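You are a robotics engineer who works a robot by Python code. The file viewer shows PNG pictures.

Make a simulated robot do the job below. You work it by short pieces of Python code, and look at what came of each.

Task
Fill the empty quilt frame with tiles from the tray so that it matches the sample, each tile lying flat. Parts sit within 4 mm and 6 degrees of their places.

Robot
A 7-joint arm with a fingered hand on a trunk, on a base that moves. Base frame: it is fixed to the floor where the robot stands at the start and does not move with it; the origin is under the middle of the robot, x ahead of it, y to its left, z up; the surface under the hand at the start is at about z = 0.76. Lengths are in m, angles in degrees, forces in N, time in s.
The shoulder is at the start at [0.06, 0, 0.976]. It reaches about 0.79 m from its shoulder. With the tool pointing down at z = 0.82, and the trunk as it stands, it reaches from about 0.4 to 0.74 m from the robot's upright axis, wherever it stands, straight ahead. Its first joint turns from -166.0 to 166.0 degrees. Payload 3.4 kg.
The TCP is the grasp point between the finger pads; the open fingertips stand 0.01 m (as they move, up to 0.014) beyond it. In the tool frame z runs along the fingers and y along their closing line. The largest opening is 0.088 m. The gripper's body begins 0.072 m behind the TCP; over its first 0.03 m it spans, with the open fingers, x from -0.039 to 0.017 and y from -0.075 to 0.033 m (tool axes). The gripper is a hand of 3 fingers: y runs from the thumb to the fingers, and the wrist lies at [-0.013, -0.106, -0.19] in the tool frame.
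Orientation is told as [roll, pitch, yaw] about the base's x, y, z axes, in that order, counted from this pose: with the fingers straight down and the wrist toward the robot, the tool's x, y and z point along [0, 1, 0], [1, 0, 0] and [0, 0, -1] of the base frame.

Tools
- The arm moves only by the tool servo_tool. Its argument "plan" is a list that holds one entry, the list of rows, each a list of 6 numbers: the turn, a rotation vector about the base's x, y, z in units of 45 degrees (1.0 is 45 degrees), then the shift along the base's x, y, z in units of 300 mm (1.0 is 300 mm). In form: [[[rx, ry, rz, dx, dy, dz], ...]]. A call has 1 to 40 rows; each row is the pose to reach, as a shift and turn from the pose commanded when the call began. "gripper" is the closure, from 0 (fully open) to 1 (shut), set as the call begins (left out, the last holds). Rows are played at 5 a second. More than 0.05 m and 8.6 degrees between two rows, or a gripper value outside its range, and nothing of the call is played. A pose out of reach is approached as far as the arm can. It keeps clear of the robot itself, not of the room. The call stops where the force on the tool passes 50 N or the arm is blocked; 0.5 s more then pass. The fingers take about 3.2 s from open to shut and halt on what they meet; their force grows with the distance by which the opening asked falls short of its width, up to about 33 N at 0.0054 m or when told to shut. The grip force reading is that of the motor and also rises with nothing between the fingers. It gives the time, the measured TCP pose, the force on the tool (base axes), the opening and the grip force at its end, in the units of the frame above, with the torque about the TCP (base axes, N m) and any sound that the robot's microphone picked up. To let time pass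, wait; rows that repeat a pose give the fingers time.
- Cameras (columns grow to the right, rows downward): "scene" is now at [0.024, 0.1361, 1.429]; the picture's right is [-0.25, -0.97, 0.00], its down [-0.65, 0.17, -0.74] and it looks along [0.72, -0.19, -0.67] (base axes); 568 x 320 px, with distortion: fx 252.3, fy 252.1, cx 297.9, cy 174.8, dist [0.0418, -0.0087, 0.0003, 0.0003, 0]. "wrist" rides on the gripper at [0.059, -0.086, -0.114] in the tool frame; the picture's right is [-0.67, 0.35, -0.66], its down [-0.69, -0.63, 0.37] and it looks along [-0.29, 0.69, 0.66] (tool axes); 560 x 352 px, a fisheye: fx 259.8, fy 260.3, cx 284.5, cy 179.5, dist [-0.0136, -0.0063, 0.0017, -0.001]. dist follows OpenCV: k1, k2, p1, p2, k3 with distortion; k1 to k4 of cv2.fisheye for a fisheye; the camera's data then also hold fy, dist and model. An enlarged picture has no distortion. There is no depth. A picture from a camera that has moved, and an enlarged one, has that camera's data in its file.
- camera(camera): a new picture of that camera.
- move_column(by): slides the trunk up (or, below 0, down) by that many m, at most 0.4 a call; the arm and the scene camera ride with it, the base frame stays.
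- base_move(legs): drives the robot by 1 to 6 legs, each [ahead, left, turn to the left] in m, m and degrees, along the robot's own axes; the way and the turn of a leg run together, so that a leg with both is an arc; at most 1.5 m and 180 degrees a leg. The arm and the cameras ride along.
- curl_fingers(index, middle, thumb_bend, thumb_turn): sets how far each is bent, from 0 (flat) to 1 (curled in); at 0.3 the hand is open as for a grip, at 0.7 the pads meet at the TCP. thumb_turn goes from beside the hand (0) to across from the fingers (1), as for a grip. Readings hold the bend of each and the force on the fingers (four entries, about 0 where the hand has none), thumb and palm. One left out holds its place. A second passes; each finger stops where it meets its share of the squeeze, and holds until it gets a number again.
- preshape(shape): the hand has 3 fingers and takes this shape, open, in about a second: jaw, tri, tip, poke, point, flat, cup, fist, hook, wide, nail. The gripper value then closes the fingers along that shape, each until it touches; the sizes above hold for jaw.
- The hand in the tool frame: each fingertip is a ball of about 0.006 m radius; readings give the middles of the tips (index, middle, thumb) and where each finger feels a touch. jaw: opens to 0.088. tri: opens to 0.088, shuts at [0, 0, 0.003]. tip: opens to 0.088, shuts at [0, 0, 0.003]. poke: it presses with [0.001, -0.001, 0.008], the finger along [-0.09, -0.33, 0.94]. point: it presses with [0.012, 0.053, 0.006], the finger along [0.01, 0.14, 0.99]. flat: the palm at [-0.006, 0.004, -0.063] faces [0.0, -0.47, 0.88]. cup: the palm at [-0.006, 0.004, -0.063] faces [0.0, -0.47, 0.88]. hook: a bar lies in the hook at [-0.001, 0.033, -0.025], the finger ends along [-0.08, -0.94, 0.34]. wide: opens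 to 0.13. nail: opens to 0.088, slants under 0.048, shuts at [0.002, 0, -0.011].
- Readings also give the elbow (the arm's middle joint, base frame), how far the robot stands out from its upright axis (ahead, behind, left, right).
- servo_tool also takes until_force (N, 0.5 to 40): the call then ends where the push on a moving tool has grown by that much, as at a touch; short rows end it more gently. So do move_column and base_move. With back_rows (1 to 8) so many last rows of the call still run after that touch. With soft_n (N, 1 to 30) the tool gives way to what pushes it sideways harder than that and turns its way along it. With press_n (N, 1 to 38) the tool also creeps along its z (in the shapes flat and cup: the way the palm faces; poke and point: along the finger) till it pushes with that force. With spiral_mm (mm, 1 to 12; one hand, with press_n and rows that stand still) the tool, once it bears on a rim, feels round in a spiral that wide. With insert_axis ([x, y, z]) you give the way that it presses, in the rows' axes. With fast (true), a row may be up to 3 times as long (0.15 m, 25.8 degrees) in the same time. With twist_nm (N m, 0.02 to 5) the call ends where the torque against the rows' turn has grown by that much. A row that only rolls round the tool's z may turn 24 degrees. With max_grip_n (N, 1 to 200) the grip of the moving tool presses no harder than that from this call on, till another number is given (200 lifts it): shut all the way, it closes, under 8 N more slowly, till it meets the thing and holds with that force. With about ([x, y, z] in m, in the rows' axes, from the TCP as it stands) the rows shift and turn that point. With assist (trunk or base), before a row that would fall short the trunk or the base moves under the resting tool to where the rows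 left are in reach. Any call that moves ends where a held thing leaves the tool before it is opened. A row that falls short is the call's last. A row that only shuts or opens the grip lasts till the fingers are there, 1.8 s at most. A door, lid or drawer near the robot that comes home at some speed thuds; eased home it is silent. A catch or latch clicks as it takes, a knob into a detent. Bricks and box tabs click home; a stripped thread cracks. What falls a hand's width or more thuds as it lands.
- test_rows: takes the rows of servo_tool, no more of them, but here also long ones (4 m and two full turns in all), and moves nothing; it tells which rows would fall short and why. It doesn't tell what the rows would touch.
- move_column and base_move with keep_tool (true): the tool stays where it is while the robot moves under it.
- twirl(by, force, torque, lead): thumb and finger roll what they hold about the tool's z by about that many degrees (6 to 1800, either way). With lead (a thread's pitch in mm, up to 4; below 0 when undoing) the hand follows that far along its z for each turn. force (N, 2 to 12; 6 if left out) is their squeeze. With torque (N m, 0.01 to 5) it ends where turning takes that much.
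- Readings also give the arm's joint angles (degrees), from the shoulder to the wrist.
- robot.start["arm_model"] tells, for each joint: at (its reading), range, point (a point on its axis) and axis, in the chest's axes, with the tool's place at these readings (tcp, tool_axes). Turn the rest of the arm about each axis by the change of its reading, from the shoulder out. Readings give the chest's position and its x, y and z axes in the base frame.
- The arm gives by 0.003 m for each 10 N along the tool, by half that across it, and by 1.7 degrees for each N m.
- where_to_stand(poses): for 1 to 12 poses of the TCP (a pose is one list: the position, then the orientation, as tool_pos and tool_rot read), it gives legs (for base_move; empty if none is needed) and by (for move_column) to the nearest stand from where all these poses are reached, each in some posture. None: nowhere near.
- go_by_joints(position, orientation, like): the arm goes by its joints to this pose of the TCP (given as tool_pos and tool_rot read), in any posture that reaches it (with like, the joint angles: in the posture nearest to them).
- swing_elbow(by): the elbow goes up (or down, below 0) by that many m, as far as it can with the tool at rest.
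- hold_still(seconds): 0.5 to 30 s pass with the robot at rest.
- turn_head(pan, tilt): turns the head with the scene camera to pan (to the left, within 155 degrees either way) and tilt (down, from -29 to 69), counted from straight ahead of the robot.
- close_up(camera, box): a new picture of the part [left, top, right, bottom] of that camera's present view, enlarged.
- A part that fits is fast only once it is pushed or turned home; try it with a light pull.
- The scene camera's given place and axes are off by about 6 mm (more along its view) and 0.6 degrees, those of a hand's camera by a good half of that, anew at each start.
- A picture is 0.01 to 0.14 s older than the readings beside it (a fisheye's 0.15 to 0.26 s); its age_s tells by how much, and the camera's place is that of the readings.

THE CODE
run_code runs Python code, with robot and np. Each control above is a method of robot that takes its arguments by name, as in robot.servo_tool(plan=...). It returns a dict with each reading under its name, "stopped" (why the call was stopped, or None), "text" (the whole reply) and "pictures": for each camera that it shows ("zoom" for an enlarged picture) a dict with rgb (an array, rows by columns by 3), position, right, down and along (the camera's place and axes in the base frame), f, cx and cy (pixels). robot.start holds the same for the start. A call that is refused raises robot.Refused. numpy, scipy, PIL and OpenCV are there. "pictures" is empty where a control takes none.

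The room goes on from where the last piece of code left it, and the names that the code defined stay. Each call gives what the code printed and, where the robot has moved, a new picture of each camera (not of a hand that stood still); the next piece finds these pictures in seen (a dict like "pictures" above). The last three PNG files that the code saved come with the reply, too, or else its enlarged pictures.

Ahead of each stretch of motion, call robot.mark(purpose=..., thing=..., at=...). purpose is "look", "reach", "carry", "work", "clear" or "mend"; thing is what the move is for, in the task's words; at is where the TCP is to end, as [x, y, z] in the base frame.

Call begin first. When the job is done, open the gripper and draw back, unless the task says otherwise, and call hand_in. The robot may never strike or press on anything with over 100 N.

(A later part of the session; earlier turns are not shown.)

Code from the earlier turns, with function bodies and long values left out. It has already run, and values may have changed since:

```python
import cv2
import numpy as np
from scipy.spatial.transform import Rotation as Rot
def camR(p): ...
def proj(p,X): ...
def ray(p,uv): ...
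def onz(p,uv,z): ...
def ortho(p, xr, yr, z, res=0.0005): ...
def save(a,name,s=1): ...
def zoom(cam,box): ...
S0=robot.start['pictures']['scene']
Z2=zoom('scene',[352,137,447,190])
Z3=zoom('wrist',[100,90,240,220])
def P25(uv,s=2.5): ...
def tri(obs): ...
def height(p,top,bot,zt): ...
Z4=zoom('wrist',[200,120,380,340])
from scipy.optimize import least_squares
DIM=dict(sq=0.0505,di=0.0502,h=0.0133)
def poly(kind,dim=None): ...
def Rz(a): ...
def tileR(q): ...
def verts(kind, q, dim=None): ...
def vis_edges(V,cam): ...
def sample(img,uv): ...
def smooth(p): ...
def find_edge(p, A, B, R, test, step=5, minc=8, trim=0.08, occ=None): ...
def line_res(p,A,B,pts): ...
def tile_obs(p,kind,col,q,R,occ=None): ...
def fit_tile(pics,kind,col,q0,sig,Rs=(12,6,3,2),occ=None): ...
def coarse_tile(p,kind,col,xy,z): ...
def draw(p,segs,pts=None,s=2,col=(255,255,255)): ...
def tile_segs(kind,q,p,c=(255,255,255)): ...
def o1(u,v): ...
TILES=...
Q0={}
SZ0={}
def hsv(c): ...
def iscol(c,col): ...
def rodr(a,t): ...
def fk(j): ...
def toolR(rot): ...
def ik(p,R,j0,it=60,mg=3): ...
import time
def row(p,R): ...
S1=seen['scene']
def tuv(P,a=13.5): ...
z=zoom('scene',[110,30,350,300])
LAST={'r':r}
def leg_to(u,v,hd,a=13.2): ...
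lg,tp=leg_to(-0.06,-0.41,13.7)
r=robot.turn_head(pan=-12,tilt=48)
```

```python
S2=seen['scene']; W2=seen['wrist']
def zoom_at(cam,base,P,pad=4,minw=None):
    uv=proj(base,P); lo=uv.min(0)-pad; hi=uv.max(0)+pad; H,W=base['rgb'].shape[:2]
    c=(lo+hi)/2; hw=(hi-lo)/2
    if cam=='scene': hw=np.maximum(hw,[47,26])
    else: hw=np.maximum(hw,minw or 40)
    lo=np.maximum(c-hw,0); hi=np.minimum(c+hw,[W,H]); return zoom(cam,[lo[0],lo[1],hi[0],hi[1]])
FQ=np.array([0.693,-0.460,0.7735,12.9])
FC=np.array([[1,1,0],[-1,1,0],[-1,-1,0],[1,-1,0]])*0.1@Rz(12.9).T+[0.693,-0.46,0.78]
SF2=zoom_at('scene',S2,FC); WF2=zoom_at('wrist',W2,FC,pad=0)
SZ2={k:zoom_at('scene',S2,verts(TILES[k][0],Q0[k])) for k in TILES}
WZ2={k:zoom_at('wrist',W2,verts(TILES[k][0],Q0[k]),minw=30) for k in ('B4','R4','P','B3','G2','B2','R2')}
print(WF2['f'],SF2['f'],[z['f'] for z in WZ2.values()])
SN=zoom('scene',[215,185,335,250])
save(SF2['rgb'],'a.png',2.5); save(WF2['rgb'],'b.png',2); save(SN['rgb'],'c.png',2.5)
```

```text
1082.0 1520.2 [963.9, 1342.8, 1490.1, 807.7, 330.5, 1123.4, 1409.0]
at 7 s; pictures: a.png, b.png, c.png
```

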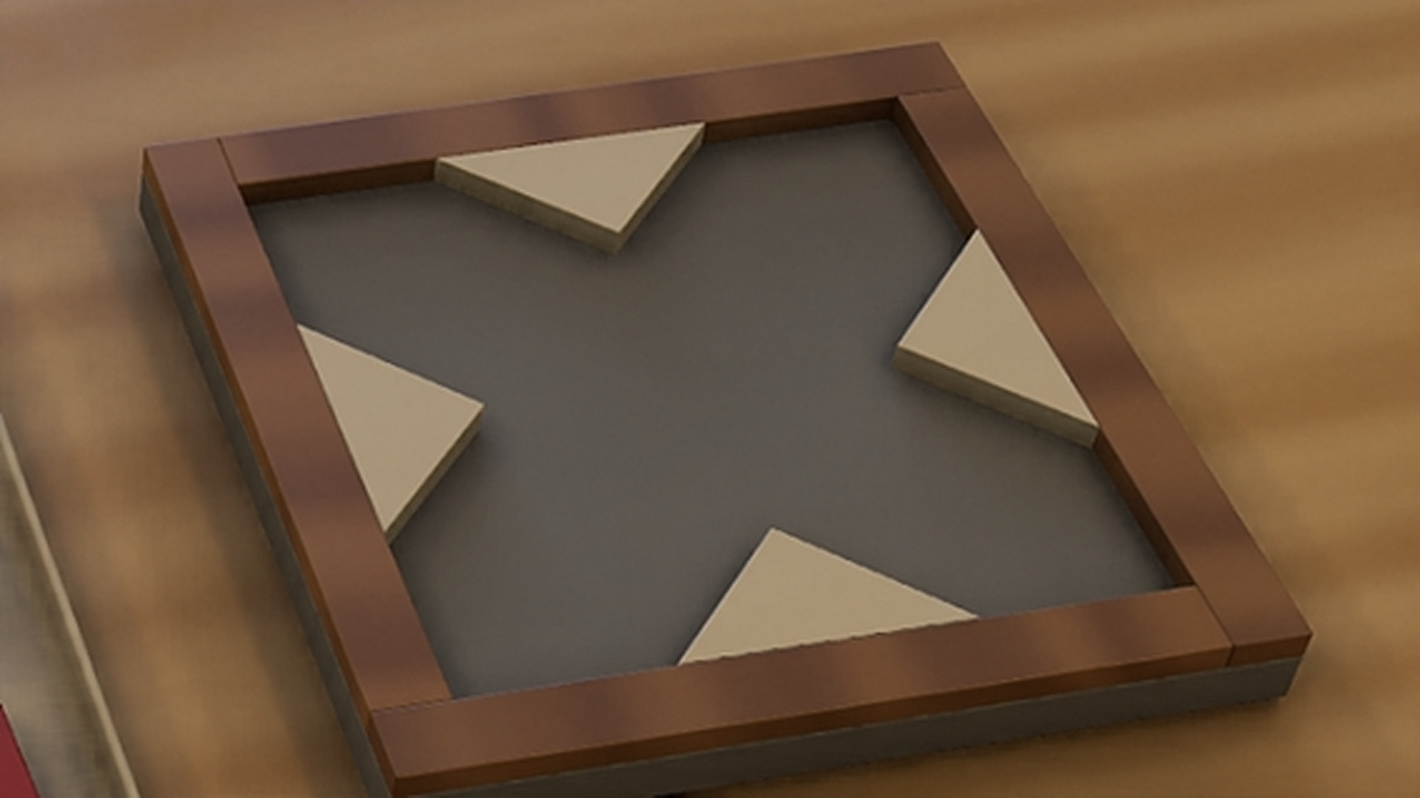

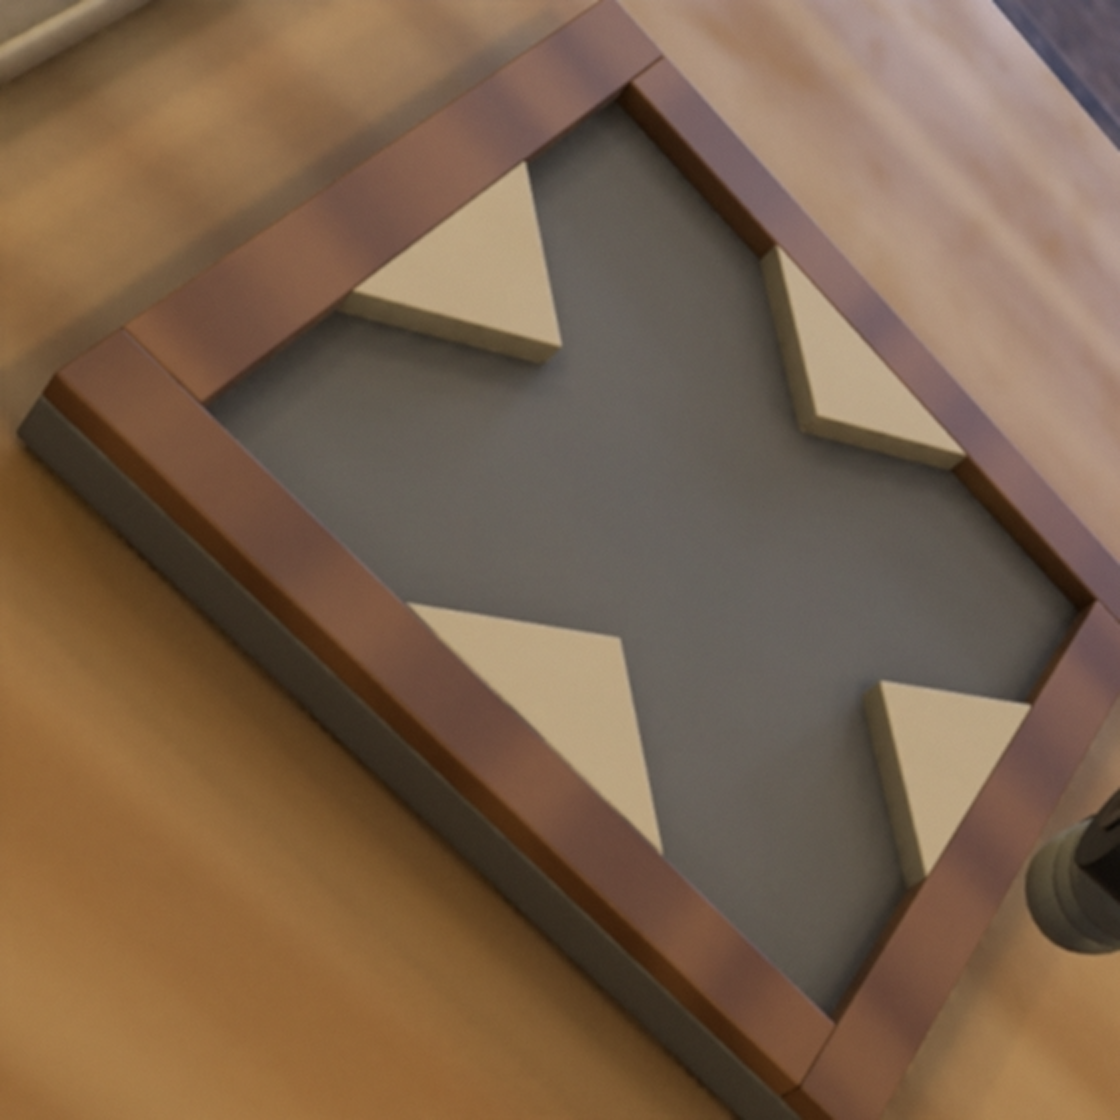

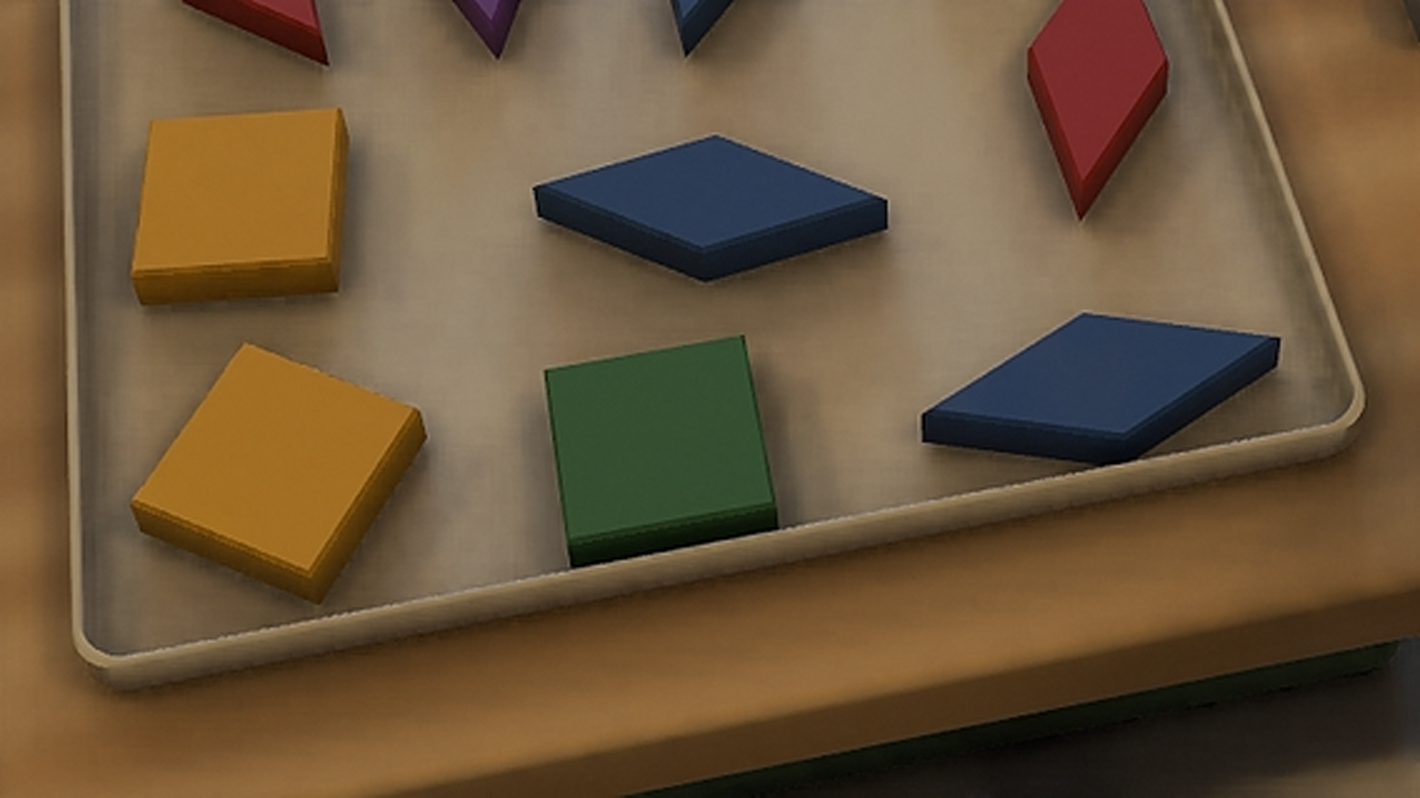

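```python
DIM.update(fi=0.0885,ap=0.0524,rh=0.0065,fo=0.1085,hy=0.0885)
def iswood(c):
    H,S,V=hsv(c); return ((H<29)|(H>300))&(S>0.25)
def isgray(c):
    H,S,V=hsv(c); return (S<0.33)&(V<0.62)
def iscream(c):
    H,S,V=hsv(c); return (H>24)&(H<55)&(S>0.1)&(S<0.5)&(V>0.42)
def lum(c): return np.asarray(c).sum(-1)
def frame_edges(dim=None):
    d=dim or DIM; fi,ap,rh,fo,hy=[d[k] for k in ('fi','ap','rh','fo','hy')]; t=hy-ap
    e=[((ap,0,rh),(hy,-t,rh),'leg'),((hy,t,rh),(ap,0,rh),'leg'),((hy,-t,rh),(hy,t,rh),'hyp'),
       ((fi,fi,rh),(fi,t,rh),'it'),((fi,-t,rh),(fi,-fi,rh),'it'),((fi,fi,0),(fi,t,0),'ib'),((fi,-t,0),(fi,-fi,0),'ib'),
       ((fo,-fo,rh),(fo,0,rh),'ot'),((fo,0,rh),(fo,fo,rh),'ot'),((fo,-fo,0),(fo,0,0),'ob'),((fo,0,0),(fo,fo,0),'ob')]
    A=np.array([x[:2] for x in e],float); Q=np.array([[0,-1,0],[1,0,0],[0,0,1.]])
    return np.concatenate([A@np.linalg.matrix_power(Q,k).T for k in range(4)]),[x[2] for x in e]*4
def frame_world(fq,dim=None):
    E,ty=frame_edges(dim); R=tileR(fq) if len(fq)>4 else Rz(fq[3]); return E@R.T+np.array(fq[:3]),ty
FT={'leg':lambda a,b:iscream(a)&(lum(b)<0.88*lum(a)),'hyp':lambda a,b:iscream(a)&(lum(b)<0.88*lum(a))&~iscream(b),
    'it':lambda a,b:iswood(a)&isgray(b)&~iswood(b),'ib':lambda a,b:(hsv(a)[1]>0.5)&(hsv(b)[1]<0.42)&(hsv(b)[2]<0.5)&(hsv(a)[0]<33),
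    'ot':lambda a,b:iswood(a)&(lum(b)>1.15*lum(a)),'ob':lambda a,b:(hsv(a)[1]>0.55)&(hsv(b)[1]<0.45)}
def frame_vis(p,fq):
    E,ty=frame_world(fq); out=[]
    for n,((A,B),t) in enumerate(zip(E,ty)):
        nn=np.cross(B-A,[0,0,1]); f=nn@(p['position']-A)
        if t in('it','ot') and f>0: continue
        if t in('ib','ob') and f<=0: continue
        out.append((n,A,B,t))
    return out
def frame_obs(p,fq,R,occ=None,types=None):
    O=[]
    for n,A,B,t in frame_vis(p,fq):
        if types and t not in types: continue
        pts=find_edge(p,A,B,R,FT[t],occ=occ,minc=6)
        if len(pts)>1: O.append((n,pts))
    return O
def fit_frame(pics,q0,sig,Rs=(14,7,3,2),occ=None,types=None):
    q0=np.array(q0,float); q=q0.copy(); sig=np.array(sig,float); fr=sig>0
    for R in Rs:
        OO=[(p,frame_obs(p,q,R,occ(p) if occ else None,('leg','hyp') if R>8 else types)) for p in pics]
        def res(x):
            qq=q0.copy(); qq[fr]+=x*sig[fr]; E,_=frame_world(qq)
            return np.concatenate([line_res(p,E[n][0],E[n][1],pts) for p,O in OO for n,pts in O]+[x])
        s=least_squares(res,(q-q0)[fr]/sig[fr],loss='soft_l1',f_scale=0.7); q=q0.copy(); q[fr]+=s.x*sig[fr]
    r=s.fun[:-fr.sum()]
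    return q,dict(n=len(r),rms=float(np.sqrt(np.mean(r**2))) if len(r) else 99,obs=OO)
def frame_segs(p,fq): return [(A,B,(255,255,255)) for n,A,B,t in frame_vis(p,fq)]
def compress(pts):
    if len(pts)<4: return None
    keep=np.ones(len(pts),bool)
    for it in range(3):
        c=pts[keep].mean(0); t=np.linalg.svd(pts[keep]-c)[2][0]; r=(pts-c)@[-t[1],t[0]]; keep=np.abs(r)<max(0.35,2.5*np.median(np.abs(r)))
        if keep.sum()<3: return None
    s=((pts[keep]-c)@t).std(); return np.array([c-s*t,c+s*t]),min(1,np.sqrt(keep.sum()/10))
VIEWS={}; OBS=[]   # OBS: (view, pic, object, edge, two points, weight)
def add_obs(view,obj,inf):
    for p,O in inf['obs']:
        for o in O:
            c=compress(o[-1])
            if c: OBS.append((view,p,obj,o[:-1],c[0],c[1]))
VIEWS['s0']=dict(cam='scene',c=S0['position']); VIEWS['s2']=dict(cam='scene',c=S2['position'])
VIEWS['w0']=dict(cam='wrist',c=np.array(robot.start['tool_pos'])); VIEWS['w2']=dict(cam='wrist',c=np.array(LAST['r']['tool_pos']))
ims=[]
for v,p in (('s0',Z2),('s2',SF2),('w2',WF2)):
    q,inf=fit_frame([p],FQ,[.01,.01,.01,3],Rs=(30,14,7,3,2)); print(v,q,inf['n'],inf['rms']); add_obs(v,'F',inf)
    ims.append(draw(p,frame_segs(p,q),np.vstack([o[-1] for o in inf['obs'][0][1]])))
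save(ims[1],'a.png'); save(ims[2],'b.png')
def find_tile(p,k,qg,sig=(.01,.01,.01,10,0,0)):
    kind,col,_=TILES[k]; q=coarse_tile(p,kind,col,qg[:2],qg[2]); q[3]=qg[3]
    if np.hypot(q[0]-qg[0],q[1]-qg[1])>0.02: q=qg
    return fit_tile([p],kind,col,q,sig)
for v,D in (('s0',SZ0),('s2',SZ2),('w2',{k:z for k,z in WZ2.items() if k!='G2'}),('w0',{**{k:Z3 for k in ('Y1','Y2','R3','V','B3','G2')},**{k:Z4 for k in ('B2','P','R4','B4')}})):
    for k,p in D.items():
        try: q,inf=find_tile(p,k,Q0[k])
        except Exception as e: print(v,k,'fail'); continue
        print(v,k,q[:4],inf['n'],round(inf['rms'],2))
        if inf['rms']<1 and inf['n']>25: add_obs(v,k,inf)
```

```text
s0 [ 0.6932 -0.46    0.7734 13.1269] 332 0.4323720884531027
s2 [ 0.6913 -0.4613  0.7756 13.0746] 444 0.482816646921518
w2 [ 0.7003 -0.4635  0.7821 13.5577] 415 0.6747691934943334
s0 R1 [  0.7655  -0.0607   0.7769 101.7122] 48 0.25
s0 R2 [ 0.7132 -0.1868  0.7778 76.9654] 52 0.22
s0 R3 [ 0.5704 -0.0373  0.774  41.4863] 58 0.11
s0 R4 [  0.5358  -0.2801   0.7729 174.7413] 52 0.12
s0 B1 [ 0.7124 -0.0655  0.7759 98.1475] 52 0.2
s0 B2 [  0.5903  -0.1721   0.7706 174.1339] 46 0.12
s0 B3 [ 0.4864 -0.1787  0.7733 89.2818] 61 0.11
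s0 B4 [  0.4347  -0.283    0.771  105.5385] 55 0.08
s0 G1 [ 0.7851 -0.1597  0.775  20.8778] 44 0.46
s0 G2 [ 0.4127 -0.1731  0.7726 13.7065] 65 0.22
s0 Y1 [ 0.4849 -0.0559  0.7723  6.4364] 60 0.13
s0 Y2 [ 0.4061 -0.0815  0.7705 68.0194] 65 0.43
s0 P [ 0.6196 -0.2461  0.7737 12.0952] 52 0.11
s0 V [ 0.5845 -0.1031  0.7734 14.1978] 51 0.09
s2 R1 [  0.762   -0.0718   0.7799 101.1551] 53 0.33
s2 R2 [ 0.7142 -0.1978  0.7771 76.3456] 53 0.21
s2 R3 [ 0.5719 -0.0445  0.7724 41.8104] 51 0.14
s2 R4 [  0.536   -0.2879   0.7729 174.521 ] 54 0.09
s2 B1 [ 0.7089 -0.0759  0.779  97.5623] 56 0.23
s2 B2 [  0.5889  -0.1787   0.7724 173.8189] 50 0.14
s2 B3 [ 0.4866 -0.1863  0.7733 89.0499] 66 0.11
s2 B4 [  0.4337  -0.2893   0.7727 105.5006] 69 0.22
s2 G1 [ 0.785  -0.1691  0.775  21.0305] 44 0.51
s2 G2 [ 0.4172 -0.1789  0.7666 13.6352] 67 0.79
s2 Y1 [ 0.4841 -0.063   0.7733  6.4361] 62 0.26
s2 Y2 [ 0.4043 -0.0877  0.7734 68.2567] 70 0.14
s2 P [ 0.6183 -0.2544  0.7752 11.9818] 53 0.47
s2 V [ 0.5854 -0.1106  0.7725 14.0628] 50 0.07
w2 B4 [  0.448   -0.2943   0.7689 106.1364] 103 0.13
w2 R4 [  0.5491  -0.2947   0.7726 175.208 ] 129 0.28
w2 P [ 0.6339 -0.2607  0.7727 12.3107] 116 0.81
w2 B3 [ 0.5007 -0.1914  0.7694 89.4998] 83 0.15
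w2 B2 [  0.5986  -0.1883   0.7751 175.1923] 103 0.44
w2 R2 [ 0.7283 -0.2053  0.7753 76.3965] 95 0.55
w0 Y1 [ 0.4973 -0.0646  0.7678  6.8923] 69 0.3
w0 Y2 [ 0.4174 -0.0899  0.7678 68.6645] 85 0.17
w0 R3 [ 0.5847 -0.0457  0.7676 42.161 ] 50 0.16
w0 V [ 0.5991 -0.1117  0.7676 14.5748] 43 0.13
w0 B3 [ 0.5014 -0.1881  0.7672 89.7377] 62 0.11
w0 G2 [ 0.4253 -0.1824  0.7694 14.076 ] 73 0.16
w0 B2 [  0.6048  -0.1797   0.7662 174.3361] 27 0.07
w0 P [ 0.6322 -0.2545  0.7716 12.4551] 32 0.28
w0 R4 [  0.5529  -0.2903   0.766  174.9503] 31 0.11
w0 B4 [  0.4489  -0.292    0.7666 105.9547] 40 0.12
at 7 s; pictures: a.png, b.png
```

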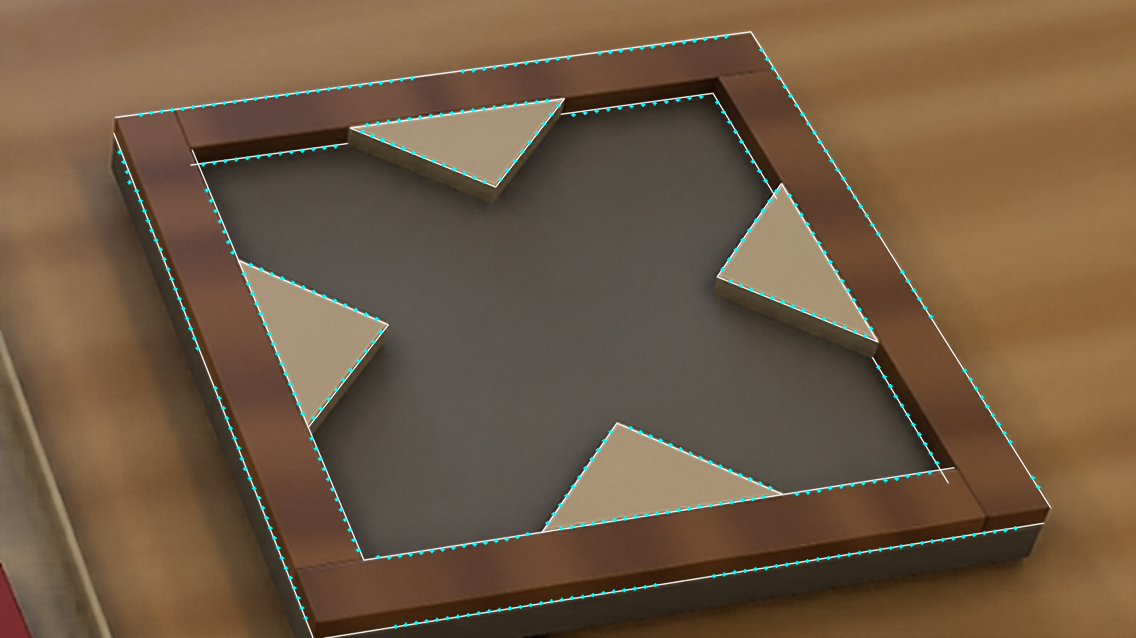

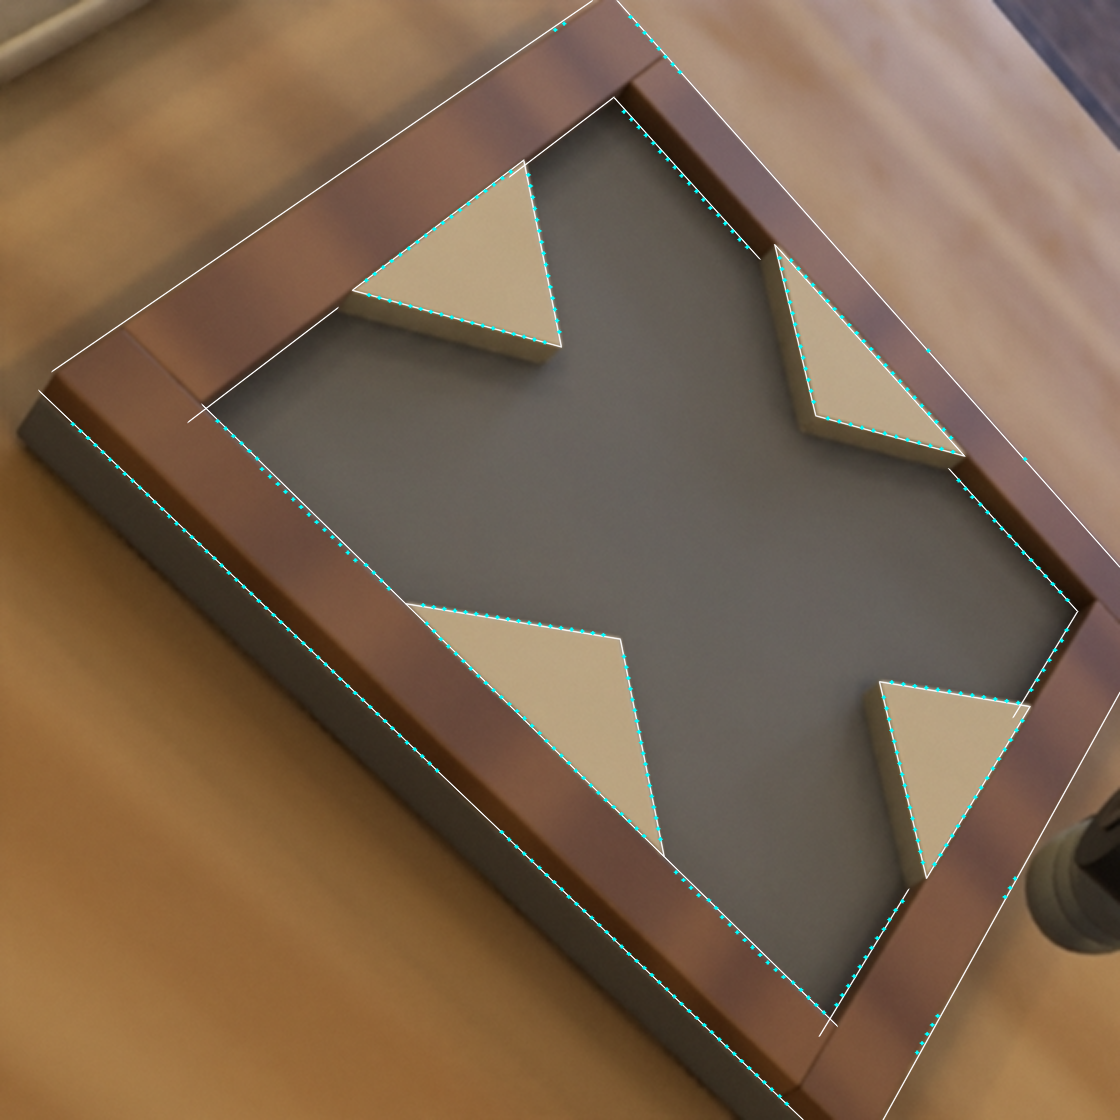

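```python
from scipy.sparse import lil_matrix
CAL={'scene':np.zeros(7),'wrist':np.zeros(7)}   # t(3,m), w(3,deg), focal scale
def corr(p,cam,cal=None,vn=None,c=None):
    cal=CAL[cam] if cal is None else cal; R=camR(p).T; U,_,Vt=np.linalg.svd(R); R=U@Vt
    pos=p['position']+R@cal[:3]; R=R@Rot.from_rotvec(np.radians(cal[3:6])).as_matrix()
    if vn is not None:
        D=Rot.from_rotvec(np.radians(vn[3:6])).as_matrix(); pos=c+D@(pos-c)+vn[:3]; R=D@R
    q=dict(p); q.update(position=pos,right=R[:,0],down=R[:,1],along=R[:,2],f=p['f']*(1+cal[6]))
    if 'fy' in p: q['fy']=p['fy']*(1+cal[6])
    return q
OBJ={k:np.array(Q0[k][[0,1,3]]) for k in TILES}; OBJ['F']=np.array([0.693,-0.46,13.1]); ZZ=dict(tray=0.766,frame=0.776)
DIM['hs']=DIM['h']
def verts(kind,q,dim=None):
    dim=dim or DIM; P=poly(kind,dim); V=np.vstack([np.c_[P,np.full(4,dim['hs' if kind=='sq' else 'h'])],np.c_[P,np.zeros(4)]])
    return V@tileR(q).T+np.array(q[:3])
def bundle(verbose=True,fixdim=False):
    par={}
    par['c:scene']=(np.zeros(7),np.array([.004,.004,.006,.4,.4,.4,.004]),CAL['scene'])
    par['c:wrist']=(np.zeros(7),np.array([.002,.002,.003,.25,.25,.25,.004]),CAL['wrist'])
    for v,d in VIEWS.items(): par['v:'+v]=(np.zeros(6),np.array(d.get('sig',[.0015,.0015,.001,.12,.12,.2])),d.get('vn',np.zeros(6)))
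    for k in OBJ: par['o:'+k]=(OBJ[k],np.array([.05,.05,20]),OBJ[k])
    zz=np.array([ZZ['tray'],ZZ['frame']]); par['z']=(zz,np.array([.03,.03]),zz)
    dk=list(DIM); dv=np.array([DIM[k] for k in dk]); par['d']=(dv,np.full(len(dk),1e-6 if fixdim else .005),dv)
    idx={}; n=0
    for k,v in par.items(): idx[k]=slice(n,n+len(v[0])); n+=len(v[0])
    mu,sg,st=[np.concatenate([v[i] for v in par.values()]) for i in range(3)]
    G={}
    for o in OBS: G.setdefault((o[0],id(o[1]),o[2]),[]).append(o)
    G=list(G.values())
    def gres(g,X):
        v,p,obj=g[0][:3]; cam=VIEWS[v]['cam']; pc=corr(p,cam,X[idx['c:'+cam]],X[idx['v:'+v]],VIEWS[v]['c']); dim=dict(zip(dk,X[idx['d']])); o=X[idx['o:'+obj]]; z=X[idx['z']]
        if obj[0]=='F': E=frame_world([o[0],o[1],z[1],o[2]],dim)[0][[e[3][0] for e in g]]
        else: E=verts(TILES[obj.split('@')[0]][0],[o[0],o[1],z[1 if '@' in obj else 0],o[2],0,0],dim)[np.array([e[3] for e in g])]
        uv=proj(pc,E.reshape(-1,3)).reshape(-1,2,2); t=uv[:,1]-uv[:,0]; t/=np.linalg.norm(t,axis=1,keepdims=True); nn=np.stack([-t[:,1],t[:,0]],1)
        pts=np.array([e[4] for e in g]); w=np.array([e[5] for e in g])
        return (np.einsum('ijk,ik->ij',pts-uv[:,:1],nn)*w[:,None]/0.25).ravel()
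    x=(st-mu)/sg
    for it in range(7):
        X=mu+x*sg; Hs=np.eye(n); bb=-x.copy(); allr=[]
        for g in G:
            v,p,obj=g[0][:3]; cols=np.concatenate([np.arange(n)[idx[k]] for k in ('c:'+VIEWS[v]['cam'],'v:'+v,'o:'+obj,'z','d')])
            r=gres(g,X); allr.append(r)
            if it in (0,2):
                J=np.zeros((len(r),len(cols)))
                for i,cc in enumerate(cols):
                    X2=X.copy(); X2[cc]+=1e-4*sg[cc]; J[:,i]=(gres(g,X2)-r)/1e-4
                JC[id(g)]=J
            J=JC[id(g)]; w=np.ones(len(r)) if it<1 else 1/(1+(r/2.5)**2)
            Hs[np.ix_(cols,cols)]+=J.T@(J*w[:,None]); bb[cols]-=J.T@(w*r)
        x+=np.linalg.solve(Hs,bb)
    X=mu+x*sg; sd=np.sqrt(np.diag(np.linalg.inv(Hs)))*sg
    for c in CAL: CAL[c]=X[idx['c:'+c]]
    for v in VIEWS: VIEWS[v]['vn']=X[idx['v:'+v]]
    for k in OBJ: OBJ[k]=X[idx['o:'+k]]
    ZZ['tray'],ZZ['frame']=X[idx['z']]; DIM.update(zip(dk,map(float,X[idx['d']])))
    if verbose:
        print('median |r| px',np.median(np.abs(np.concatenate(allr)))*0.25)
        for k in par:
            if k[0] in 'cvz' or k=='o:F': print(k,X[idx[k]],'+-',sd[idx[k]])
        print({k:round(1000*v,2) for k,v in DIM.items()},sd[idx['d']]*1000)
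JC={}
t0=time.time(); bundle(); print(time.time()-t0)
for k in OBJ: print(k,OBJ[k])
```

```text
median |r| px 0.14810543387753938
c:scene [ 0.0015 -0.0022  0.0013  0.2416  0.0535 -0.1721  0.0068] +- [0.0024 0.002  0.0035 0.0867 0.1544 0.1531 0.0021]
c:wrist [-0.0007  0.0005 -0.0013 -0.1077 -0.1932  0.1979  0.0017] +- [0.0018 0.0018 0.0026 0.1321 0.1024 0.1327 0.0011]
v:s0 [ 0.0001  0.0002 -0.0007 -0.0369 -0.0201 -0.0286] +- [0.0012 0.0013 0.0008 0.0845 0.084  0.135 ]
v:s2 [ 0.0004 -0.0004  0.0008  0.0173  0.0075  0.0429] +- [0.0012 0.0012 0.0008 0.0845 0.0839 0.1347]
v:w0 [-0.0011  0.      0.0016 -0.0597 -0.0685 -0.1034] +- [0.0012 0.0012 0.0007 0.0849 0.085  0.1307]
v:w2 [ 0.0005  0.0002 -0.0016  0.0826  0.1169  0.0267] +- [0.0012 0.0013 0.0007 0.0836 0.0839 0.1306]
o:F [ 0.6994 -0.4624 13.247 ] +- [0.0027 0.0023 0.169 ]
z [0.7655 0.7766] +- [0.0027 0.0027]
{'sq': 50.95, 'di': 50.66, 'h': 13.72, 'fi': 89.01, 'ap': 52.34, 'rh': 7.75, 'fo': 107.79, 'hy': 88.57, 'hs': 13.77} [0.2189 0.218  0.08   0.385  0.2278 0.0777 0.4657 0.3835 0.0979]
0.6841747760772705
R1 [  0.7869  -0.0693 101.8068]
R2 [ 0.7353 -0.198  76.7578]
R3 [ 0.5854 -0.0446 41.8754]
R4 [  0.5505  -0.2901 174.7155]
B1 [ 0.7316 -0.0737 98.1932]
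B2 [  0.6032  -0.1797 174.1888]
B3 [ 0.5003 -0.1876 89.4013]
B4 [  0.4467  -0.2918 105.7654]
G1 [ 0.805  -0.1692 21.0645]
G2 [ 0.425  -0.1816 13.7767]
Y1 [ 0.4974 -0.0631  6.5962]
Y2 [ 0.4167 -0.0882 68.3774]
P [ 0.6362 -0.2562 11.9655]
V [ 0.5995 -0.1112 14.2406]
F [ 0.6994 -0.4624 13.247 ]
at 7 s; pictures: none, as the robot has not moved
```

```python
def cv(v,p): d=VIEWS[v]; return corr(p,d['cam'],None,d.get('vn'),d['c'])
def tq(k): o=OBJ[k]; return np.array([o[0],o[1],ZZ['frame' if '@' in k else 'tray'],o[2],0,0])
# near rim top from two cameras
for z in (0.772,0.776,0.780,0.784):
    print(z,tuv(onz(cv('s2',SN),P25([(300,622),(900,494)]),z),13.25)[:,:2].ravel(),tuv(onz(cv('w0',Z3),P25([(300,912),(1000,1238)]),z),13.25)[:,:2].ravel())
ST=zoom('scene',[205,125,345,245])
xr,yr,res=(0.35,0.88),(-0.40,0.08),0.0005
im=ortho(cv('s2',ST),xr,yr,0.7793,res).copy()
def opx(P): return (int(round((yr[1]-P[1])/res)),int(round((xr[1]-P[0])/res)))
GY={'R1':-10.7,'R2':-35.7,'R3':-70.6,'R4':62.2,'B1':-14.3,'B2':61.7,'B3':-23.1,'B4':-6.7,'G1':21.1,'G2':103.8,'Y1':6.6,'Y2':68.4}
for k,y in GY.items():
    di=TILES[k][0]=='di'; w=(0.0358 if di else 0.051)/2+0.004+0.006; R=toolR([0,0,y]); c=tq(k)[:3]-R@[0.0025 if di else -0.001,0,0]
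    for t in ([0.005,w,0],[-0.009,w,0],[0,-w,0]): cv2.circle(im,opx(c+R@t),12,(255,255,255),1,cv2.LINE_AA)
    cv2.putText(im,k,opx(c+[0,0.01,0]),0,0.6,(255,255,255),1)
save(im,'a.png')
```

```text
0.772 [ 0.3428 -0.1839  0.3487 -0.3307] [ 0.343  -0.1822  0.3464 -0.3065]
0.776 [ 0.3404 -0.1844  0.3463 -0.3303] [ 0.3414 -0.1826  0.3447 -0.3055]
0.78 [ 0.3381 -0.1849  0.344  -0.3299] [ 0.3397 -0.1831  0.343  -0.3046]
0.784 [ 0.3357 -0.1855  0.3416 -0.3295] [ 0.3381 -0.1835  0.3413 -0.3036]
at 7 s; pictures: a.png
```

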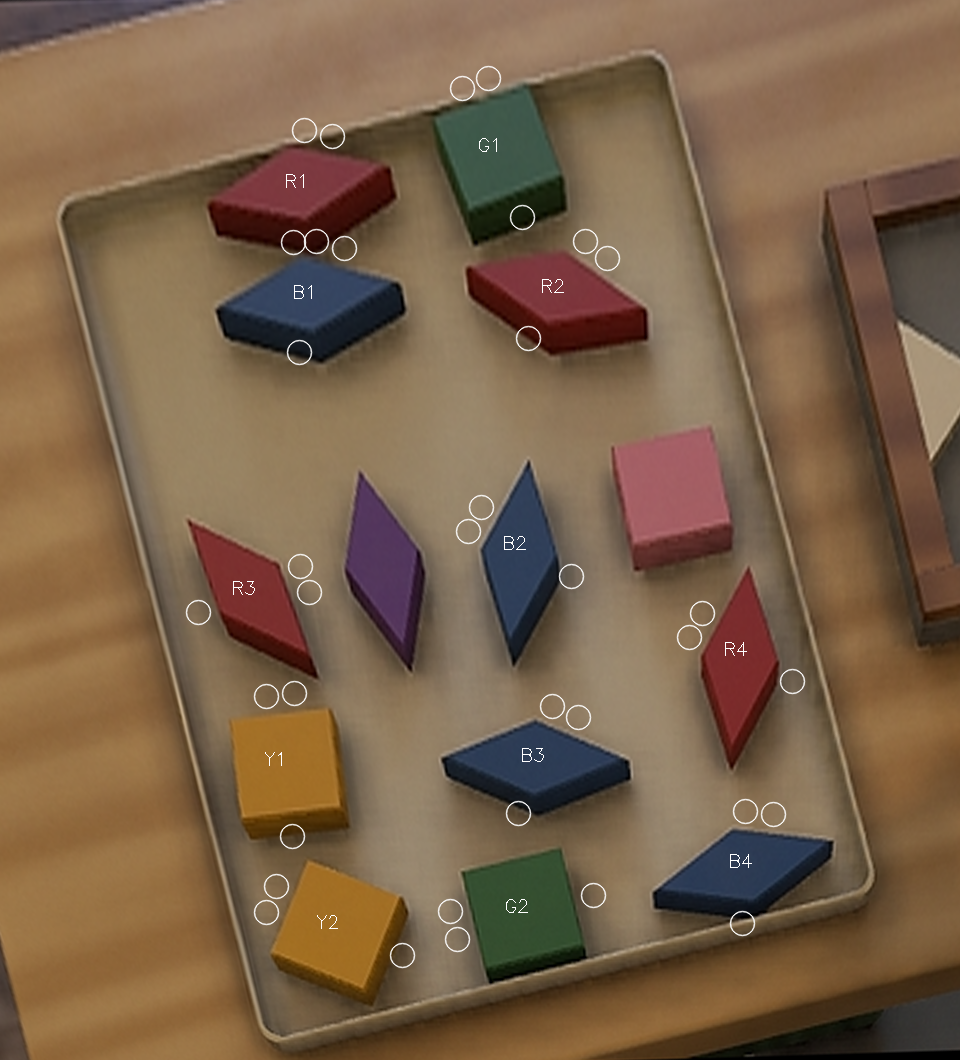

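```python
CMD=dict(p=np.array(LAST['r']['tool_pos'],float)+[0,0,0.0005],R=toolR([0,0,13.55]))
def yaw_of(R): return np.degrees(np.arctan2(R[1,1],R[0,1]))
def make_path(pts,R1,vmax=0.042,wmax=8.0,rot_span=(0,1),nmin=2,rad=0.03):
    P=[CMD['p']]+[np.array(p,float) for p in pts]; D=[P[0]]
    for i in range(1,len(P)-1):
        a,b=P[i-1]-P[i],P[i+1]-P[i]; la,lb=np.linalg.norm(a),np.linalg.norm(b)
        A=P[i]+a/la*min(rad*2,la*0.5); B=P[i]+b/lb*min(rad*2,lb*0.5)
        D+=[(1-t)**2*A+2*t*(1-t)*P[i]+t*t*B for t in np.linspace(0,1,12)]
    D=np.array(D+[P[-1]]); s=np.r_[0,np.cumsum(np.linalg.norm(np.diff(D,axis=0),axis=1)+1e-9)]
    rv=Rot.from_matrix(R1@CMD['R'].T).as_rotvec()
    def ease(t,a=0.25):
        t=np.clip(t,0,1); v=1/(1-a); return np.where(t<a,v*t*t/(2*a),np.where(t>1-a,1-v*(1-t)**2/(2*a),v*(t-a/2)))
    for n in range(nmin,41):
        t=np.arange(n+1)/n; e=ease(t,0.4); X=np.stack([np.interp(e*s[-1],s,D[:,k]) for k in range(3)],1)
        w=ease((t-rot_span[0])/(rot_span[1]-rot_span[0]),0.2)
        if np.linalg.norm(np.diff(X,axis=0),axis=1).max()<=vmax and np.degrees(np.linalg.norm(rv))*np.diff(w).max()<=wmax: break
    return [(X[i],Rot.from_rotvec(rv*w[i]).as_matrix()@CMD['R']) for i in range(1,n+1)]
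def rows_of(path): return [[float(v) for v in row(p,R)] for p,R in path]
LOG=[]
def brief(r):
    print('t',r['time'],'stop',r['stopped'],'pos',np.array(r['tool_pos']),'rot',r['tool_rot'],'| cmd',CMD['p'],round(yaw_of(CMD['R']),2))
    print('  F',r['ft_force'],'w',r['gripper_width'],'grip',r['grasp_force'],'ff',r['finger forces'],'tips',r['fingertips'],'j',r['joint angles'],'elbow',r['elbow'])
def play(path,**kw):
    r=robot.servo_tool(plan=[rows_of(path)],**kw); LAST['r']=r
    CMD['p'],CMD['R']=path[-1][0].copy(),path[-1][1].copy()
    LOG.append((CMD['p'].copy(),CMD['R'].copy(),{k:v for k,v in r.items() if k!='pictures'}))
    brief(r)
    if r['stopped']: print(r['text']); CMD['p']=np.array(r['tool_pos'],float)
    return r
def gval(w): return float(np.clip(1-w/0.088,0,1))
path=make_path([[0.425,-0.22,0.86],[0.425,-0.1816,0.812]],toolR([0,0,103.8]),rot_span=(0,0.92))
print(len(path),robot.test_rows(plan=[rows_of(path)])['text'])
```

```text
18 every row is in reach
fingertips at the last pose, as now bent (base frame): [[0.409, -0.135, 0.811], [0.422, -0.131, 0.81], [0.437, -0.23, 0.812]]
at 7 s; pictures: scene, wrist
```

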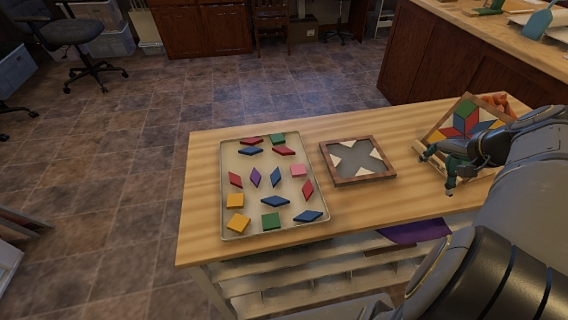

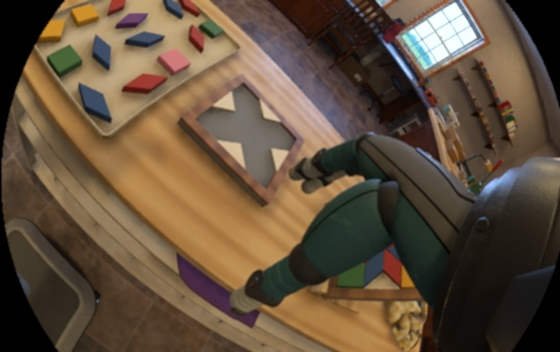

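```python
CMD['p'][2]=1.0088
path=make_path([[0.425,-0.22,0.86],[0.424,-0.1818,0.812]],toolR([0,0,103.8]),rot_span=(0,0.92))
robot.mark(purpose='reach',thing='green square tile',at=[0.424,-0.1818,0.782])
r=play(path,gripper=gval(0.064))
```

```text
t 10.5 stop None pos [ 0.4246 -0.1812  0.8118] rot [-0.2, 0.4, 103.7] | cmd [ 0.424  -0.1818  0.812 ] 103.8
  F [0.3, -0.1, -0.7] w 0.0654 grip 0.1 ff [0.0, 0.1, 0.0, 0.0, 0.0, 0.0] tips [[0.005, 0.0381, 0.0037], [-0.0085, 0.0383, 0.0038], [-0.0003, -0.0387, 0.0032]] j [11.1, 26.2, 17.3, 109.7, 39.7, 49.5, -113.3] elbow [0.2394, -0.3806, 1.1939]
at 10 s; pictures: scene, wrist
```

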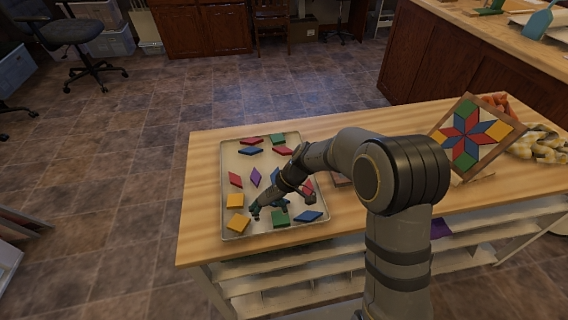

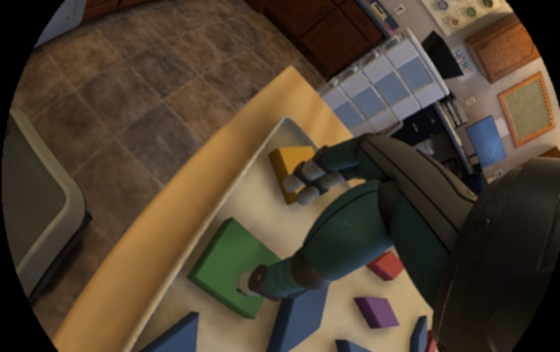

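```python
rc=robot.camera(camera='wrist'); print(rc['text']); W3=rc['pictures']['wrist']; S3=robot.camera(camera='scene')['pictures']['scene']
print(W3['position'],seen['wrist']['position'],r['pictures'].keys(), [ (k,v['position']) for k,v in r['pictures'].items()],S3['position'],S2['position'])
SS=zoom('scene',[420,85,535,190]); SH3=zoom('scene',[225,187,320,240]); WG3=zoom('wrist',[180,160,345,325])
WZ3={k:zoom_at('wrist',W3,verts(TILES[k][0],tq(k)),minw=30) for k in ('Y2','V','B3','B4')}
save(SS['rgb'],'a.png',2); save(SH3['rgb'],'b.png',2.5); save(draw(corr(WG3,'wrist'),tile_segs('sq',tq('G2'),WG3)),'c.png')
```

```text
taken
[ 0.3865 -0.2776  0.9253] [ 0.3865 -0.2776  0.9253] dict_keys([]) [] [ 0.0217 -0.2692  1.4203] [ 0.0211 -0.2699  1.4204]
at 10 s; pictures: a.png, b.png, c.png
```

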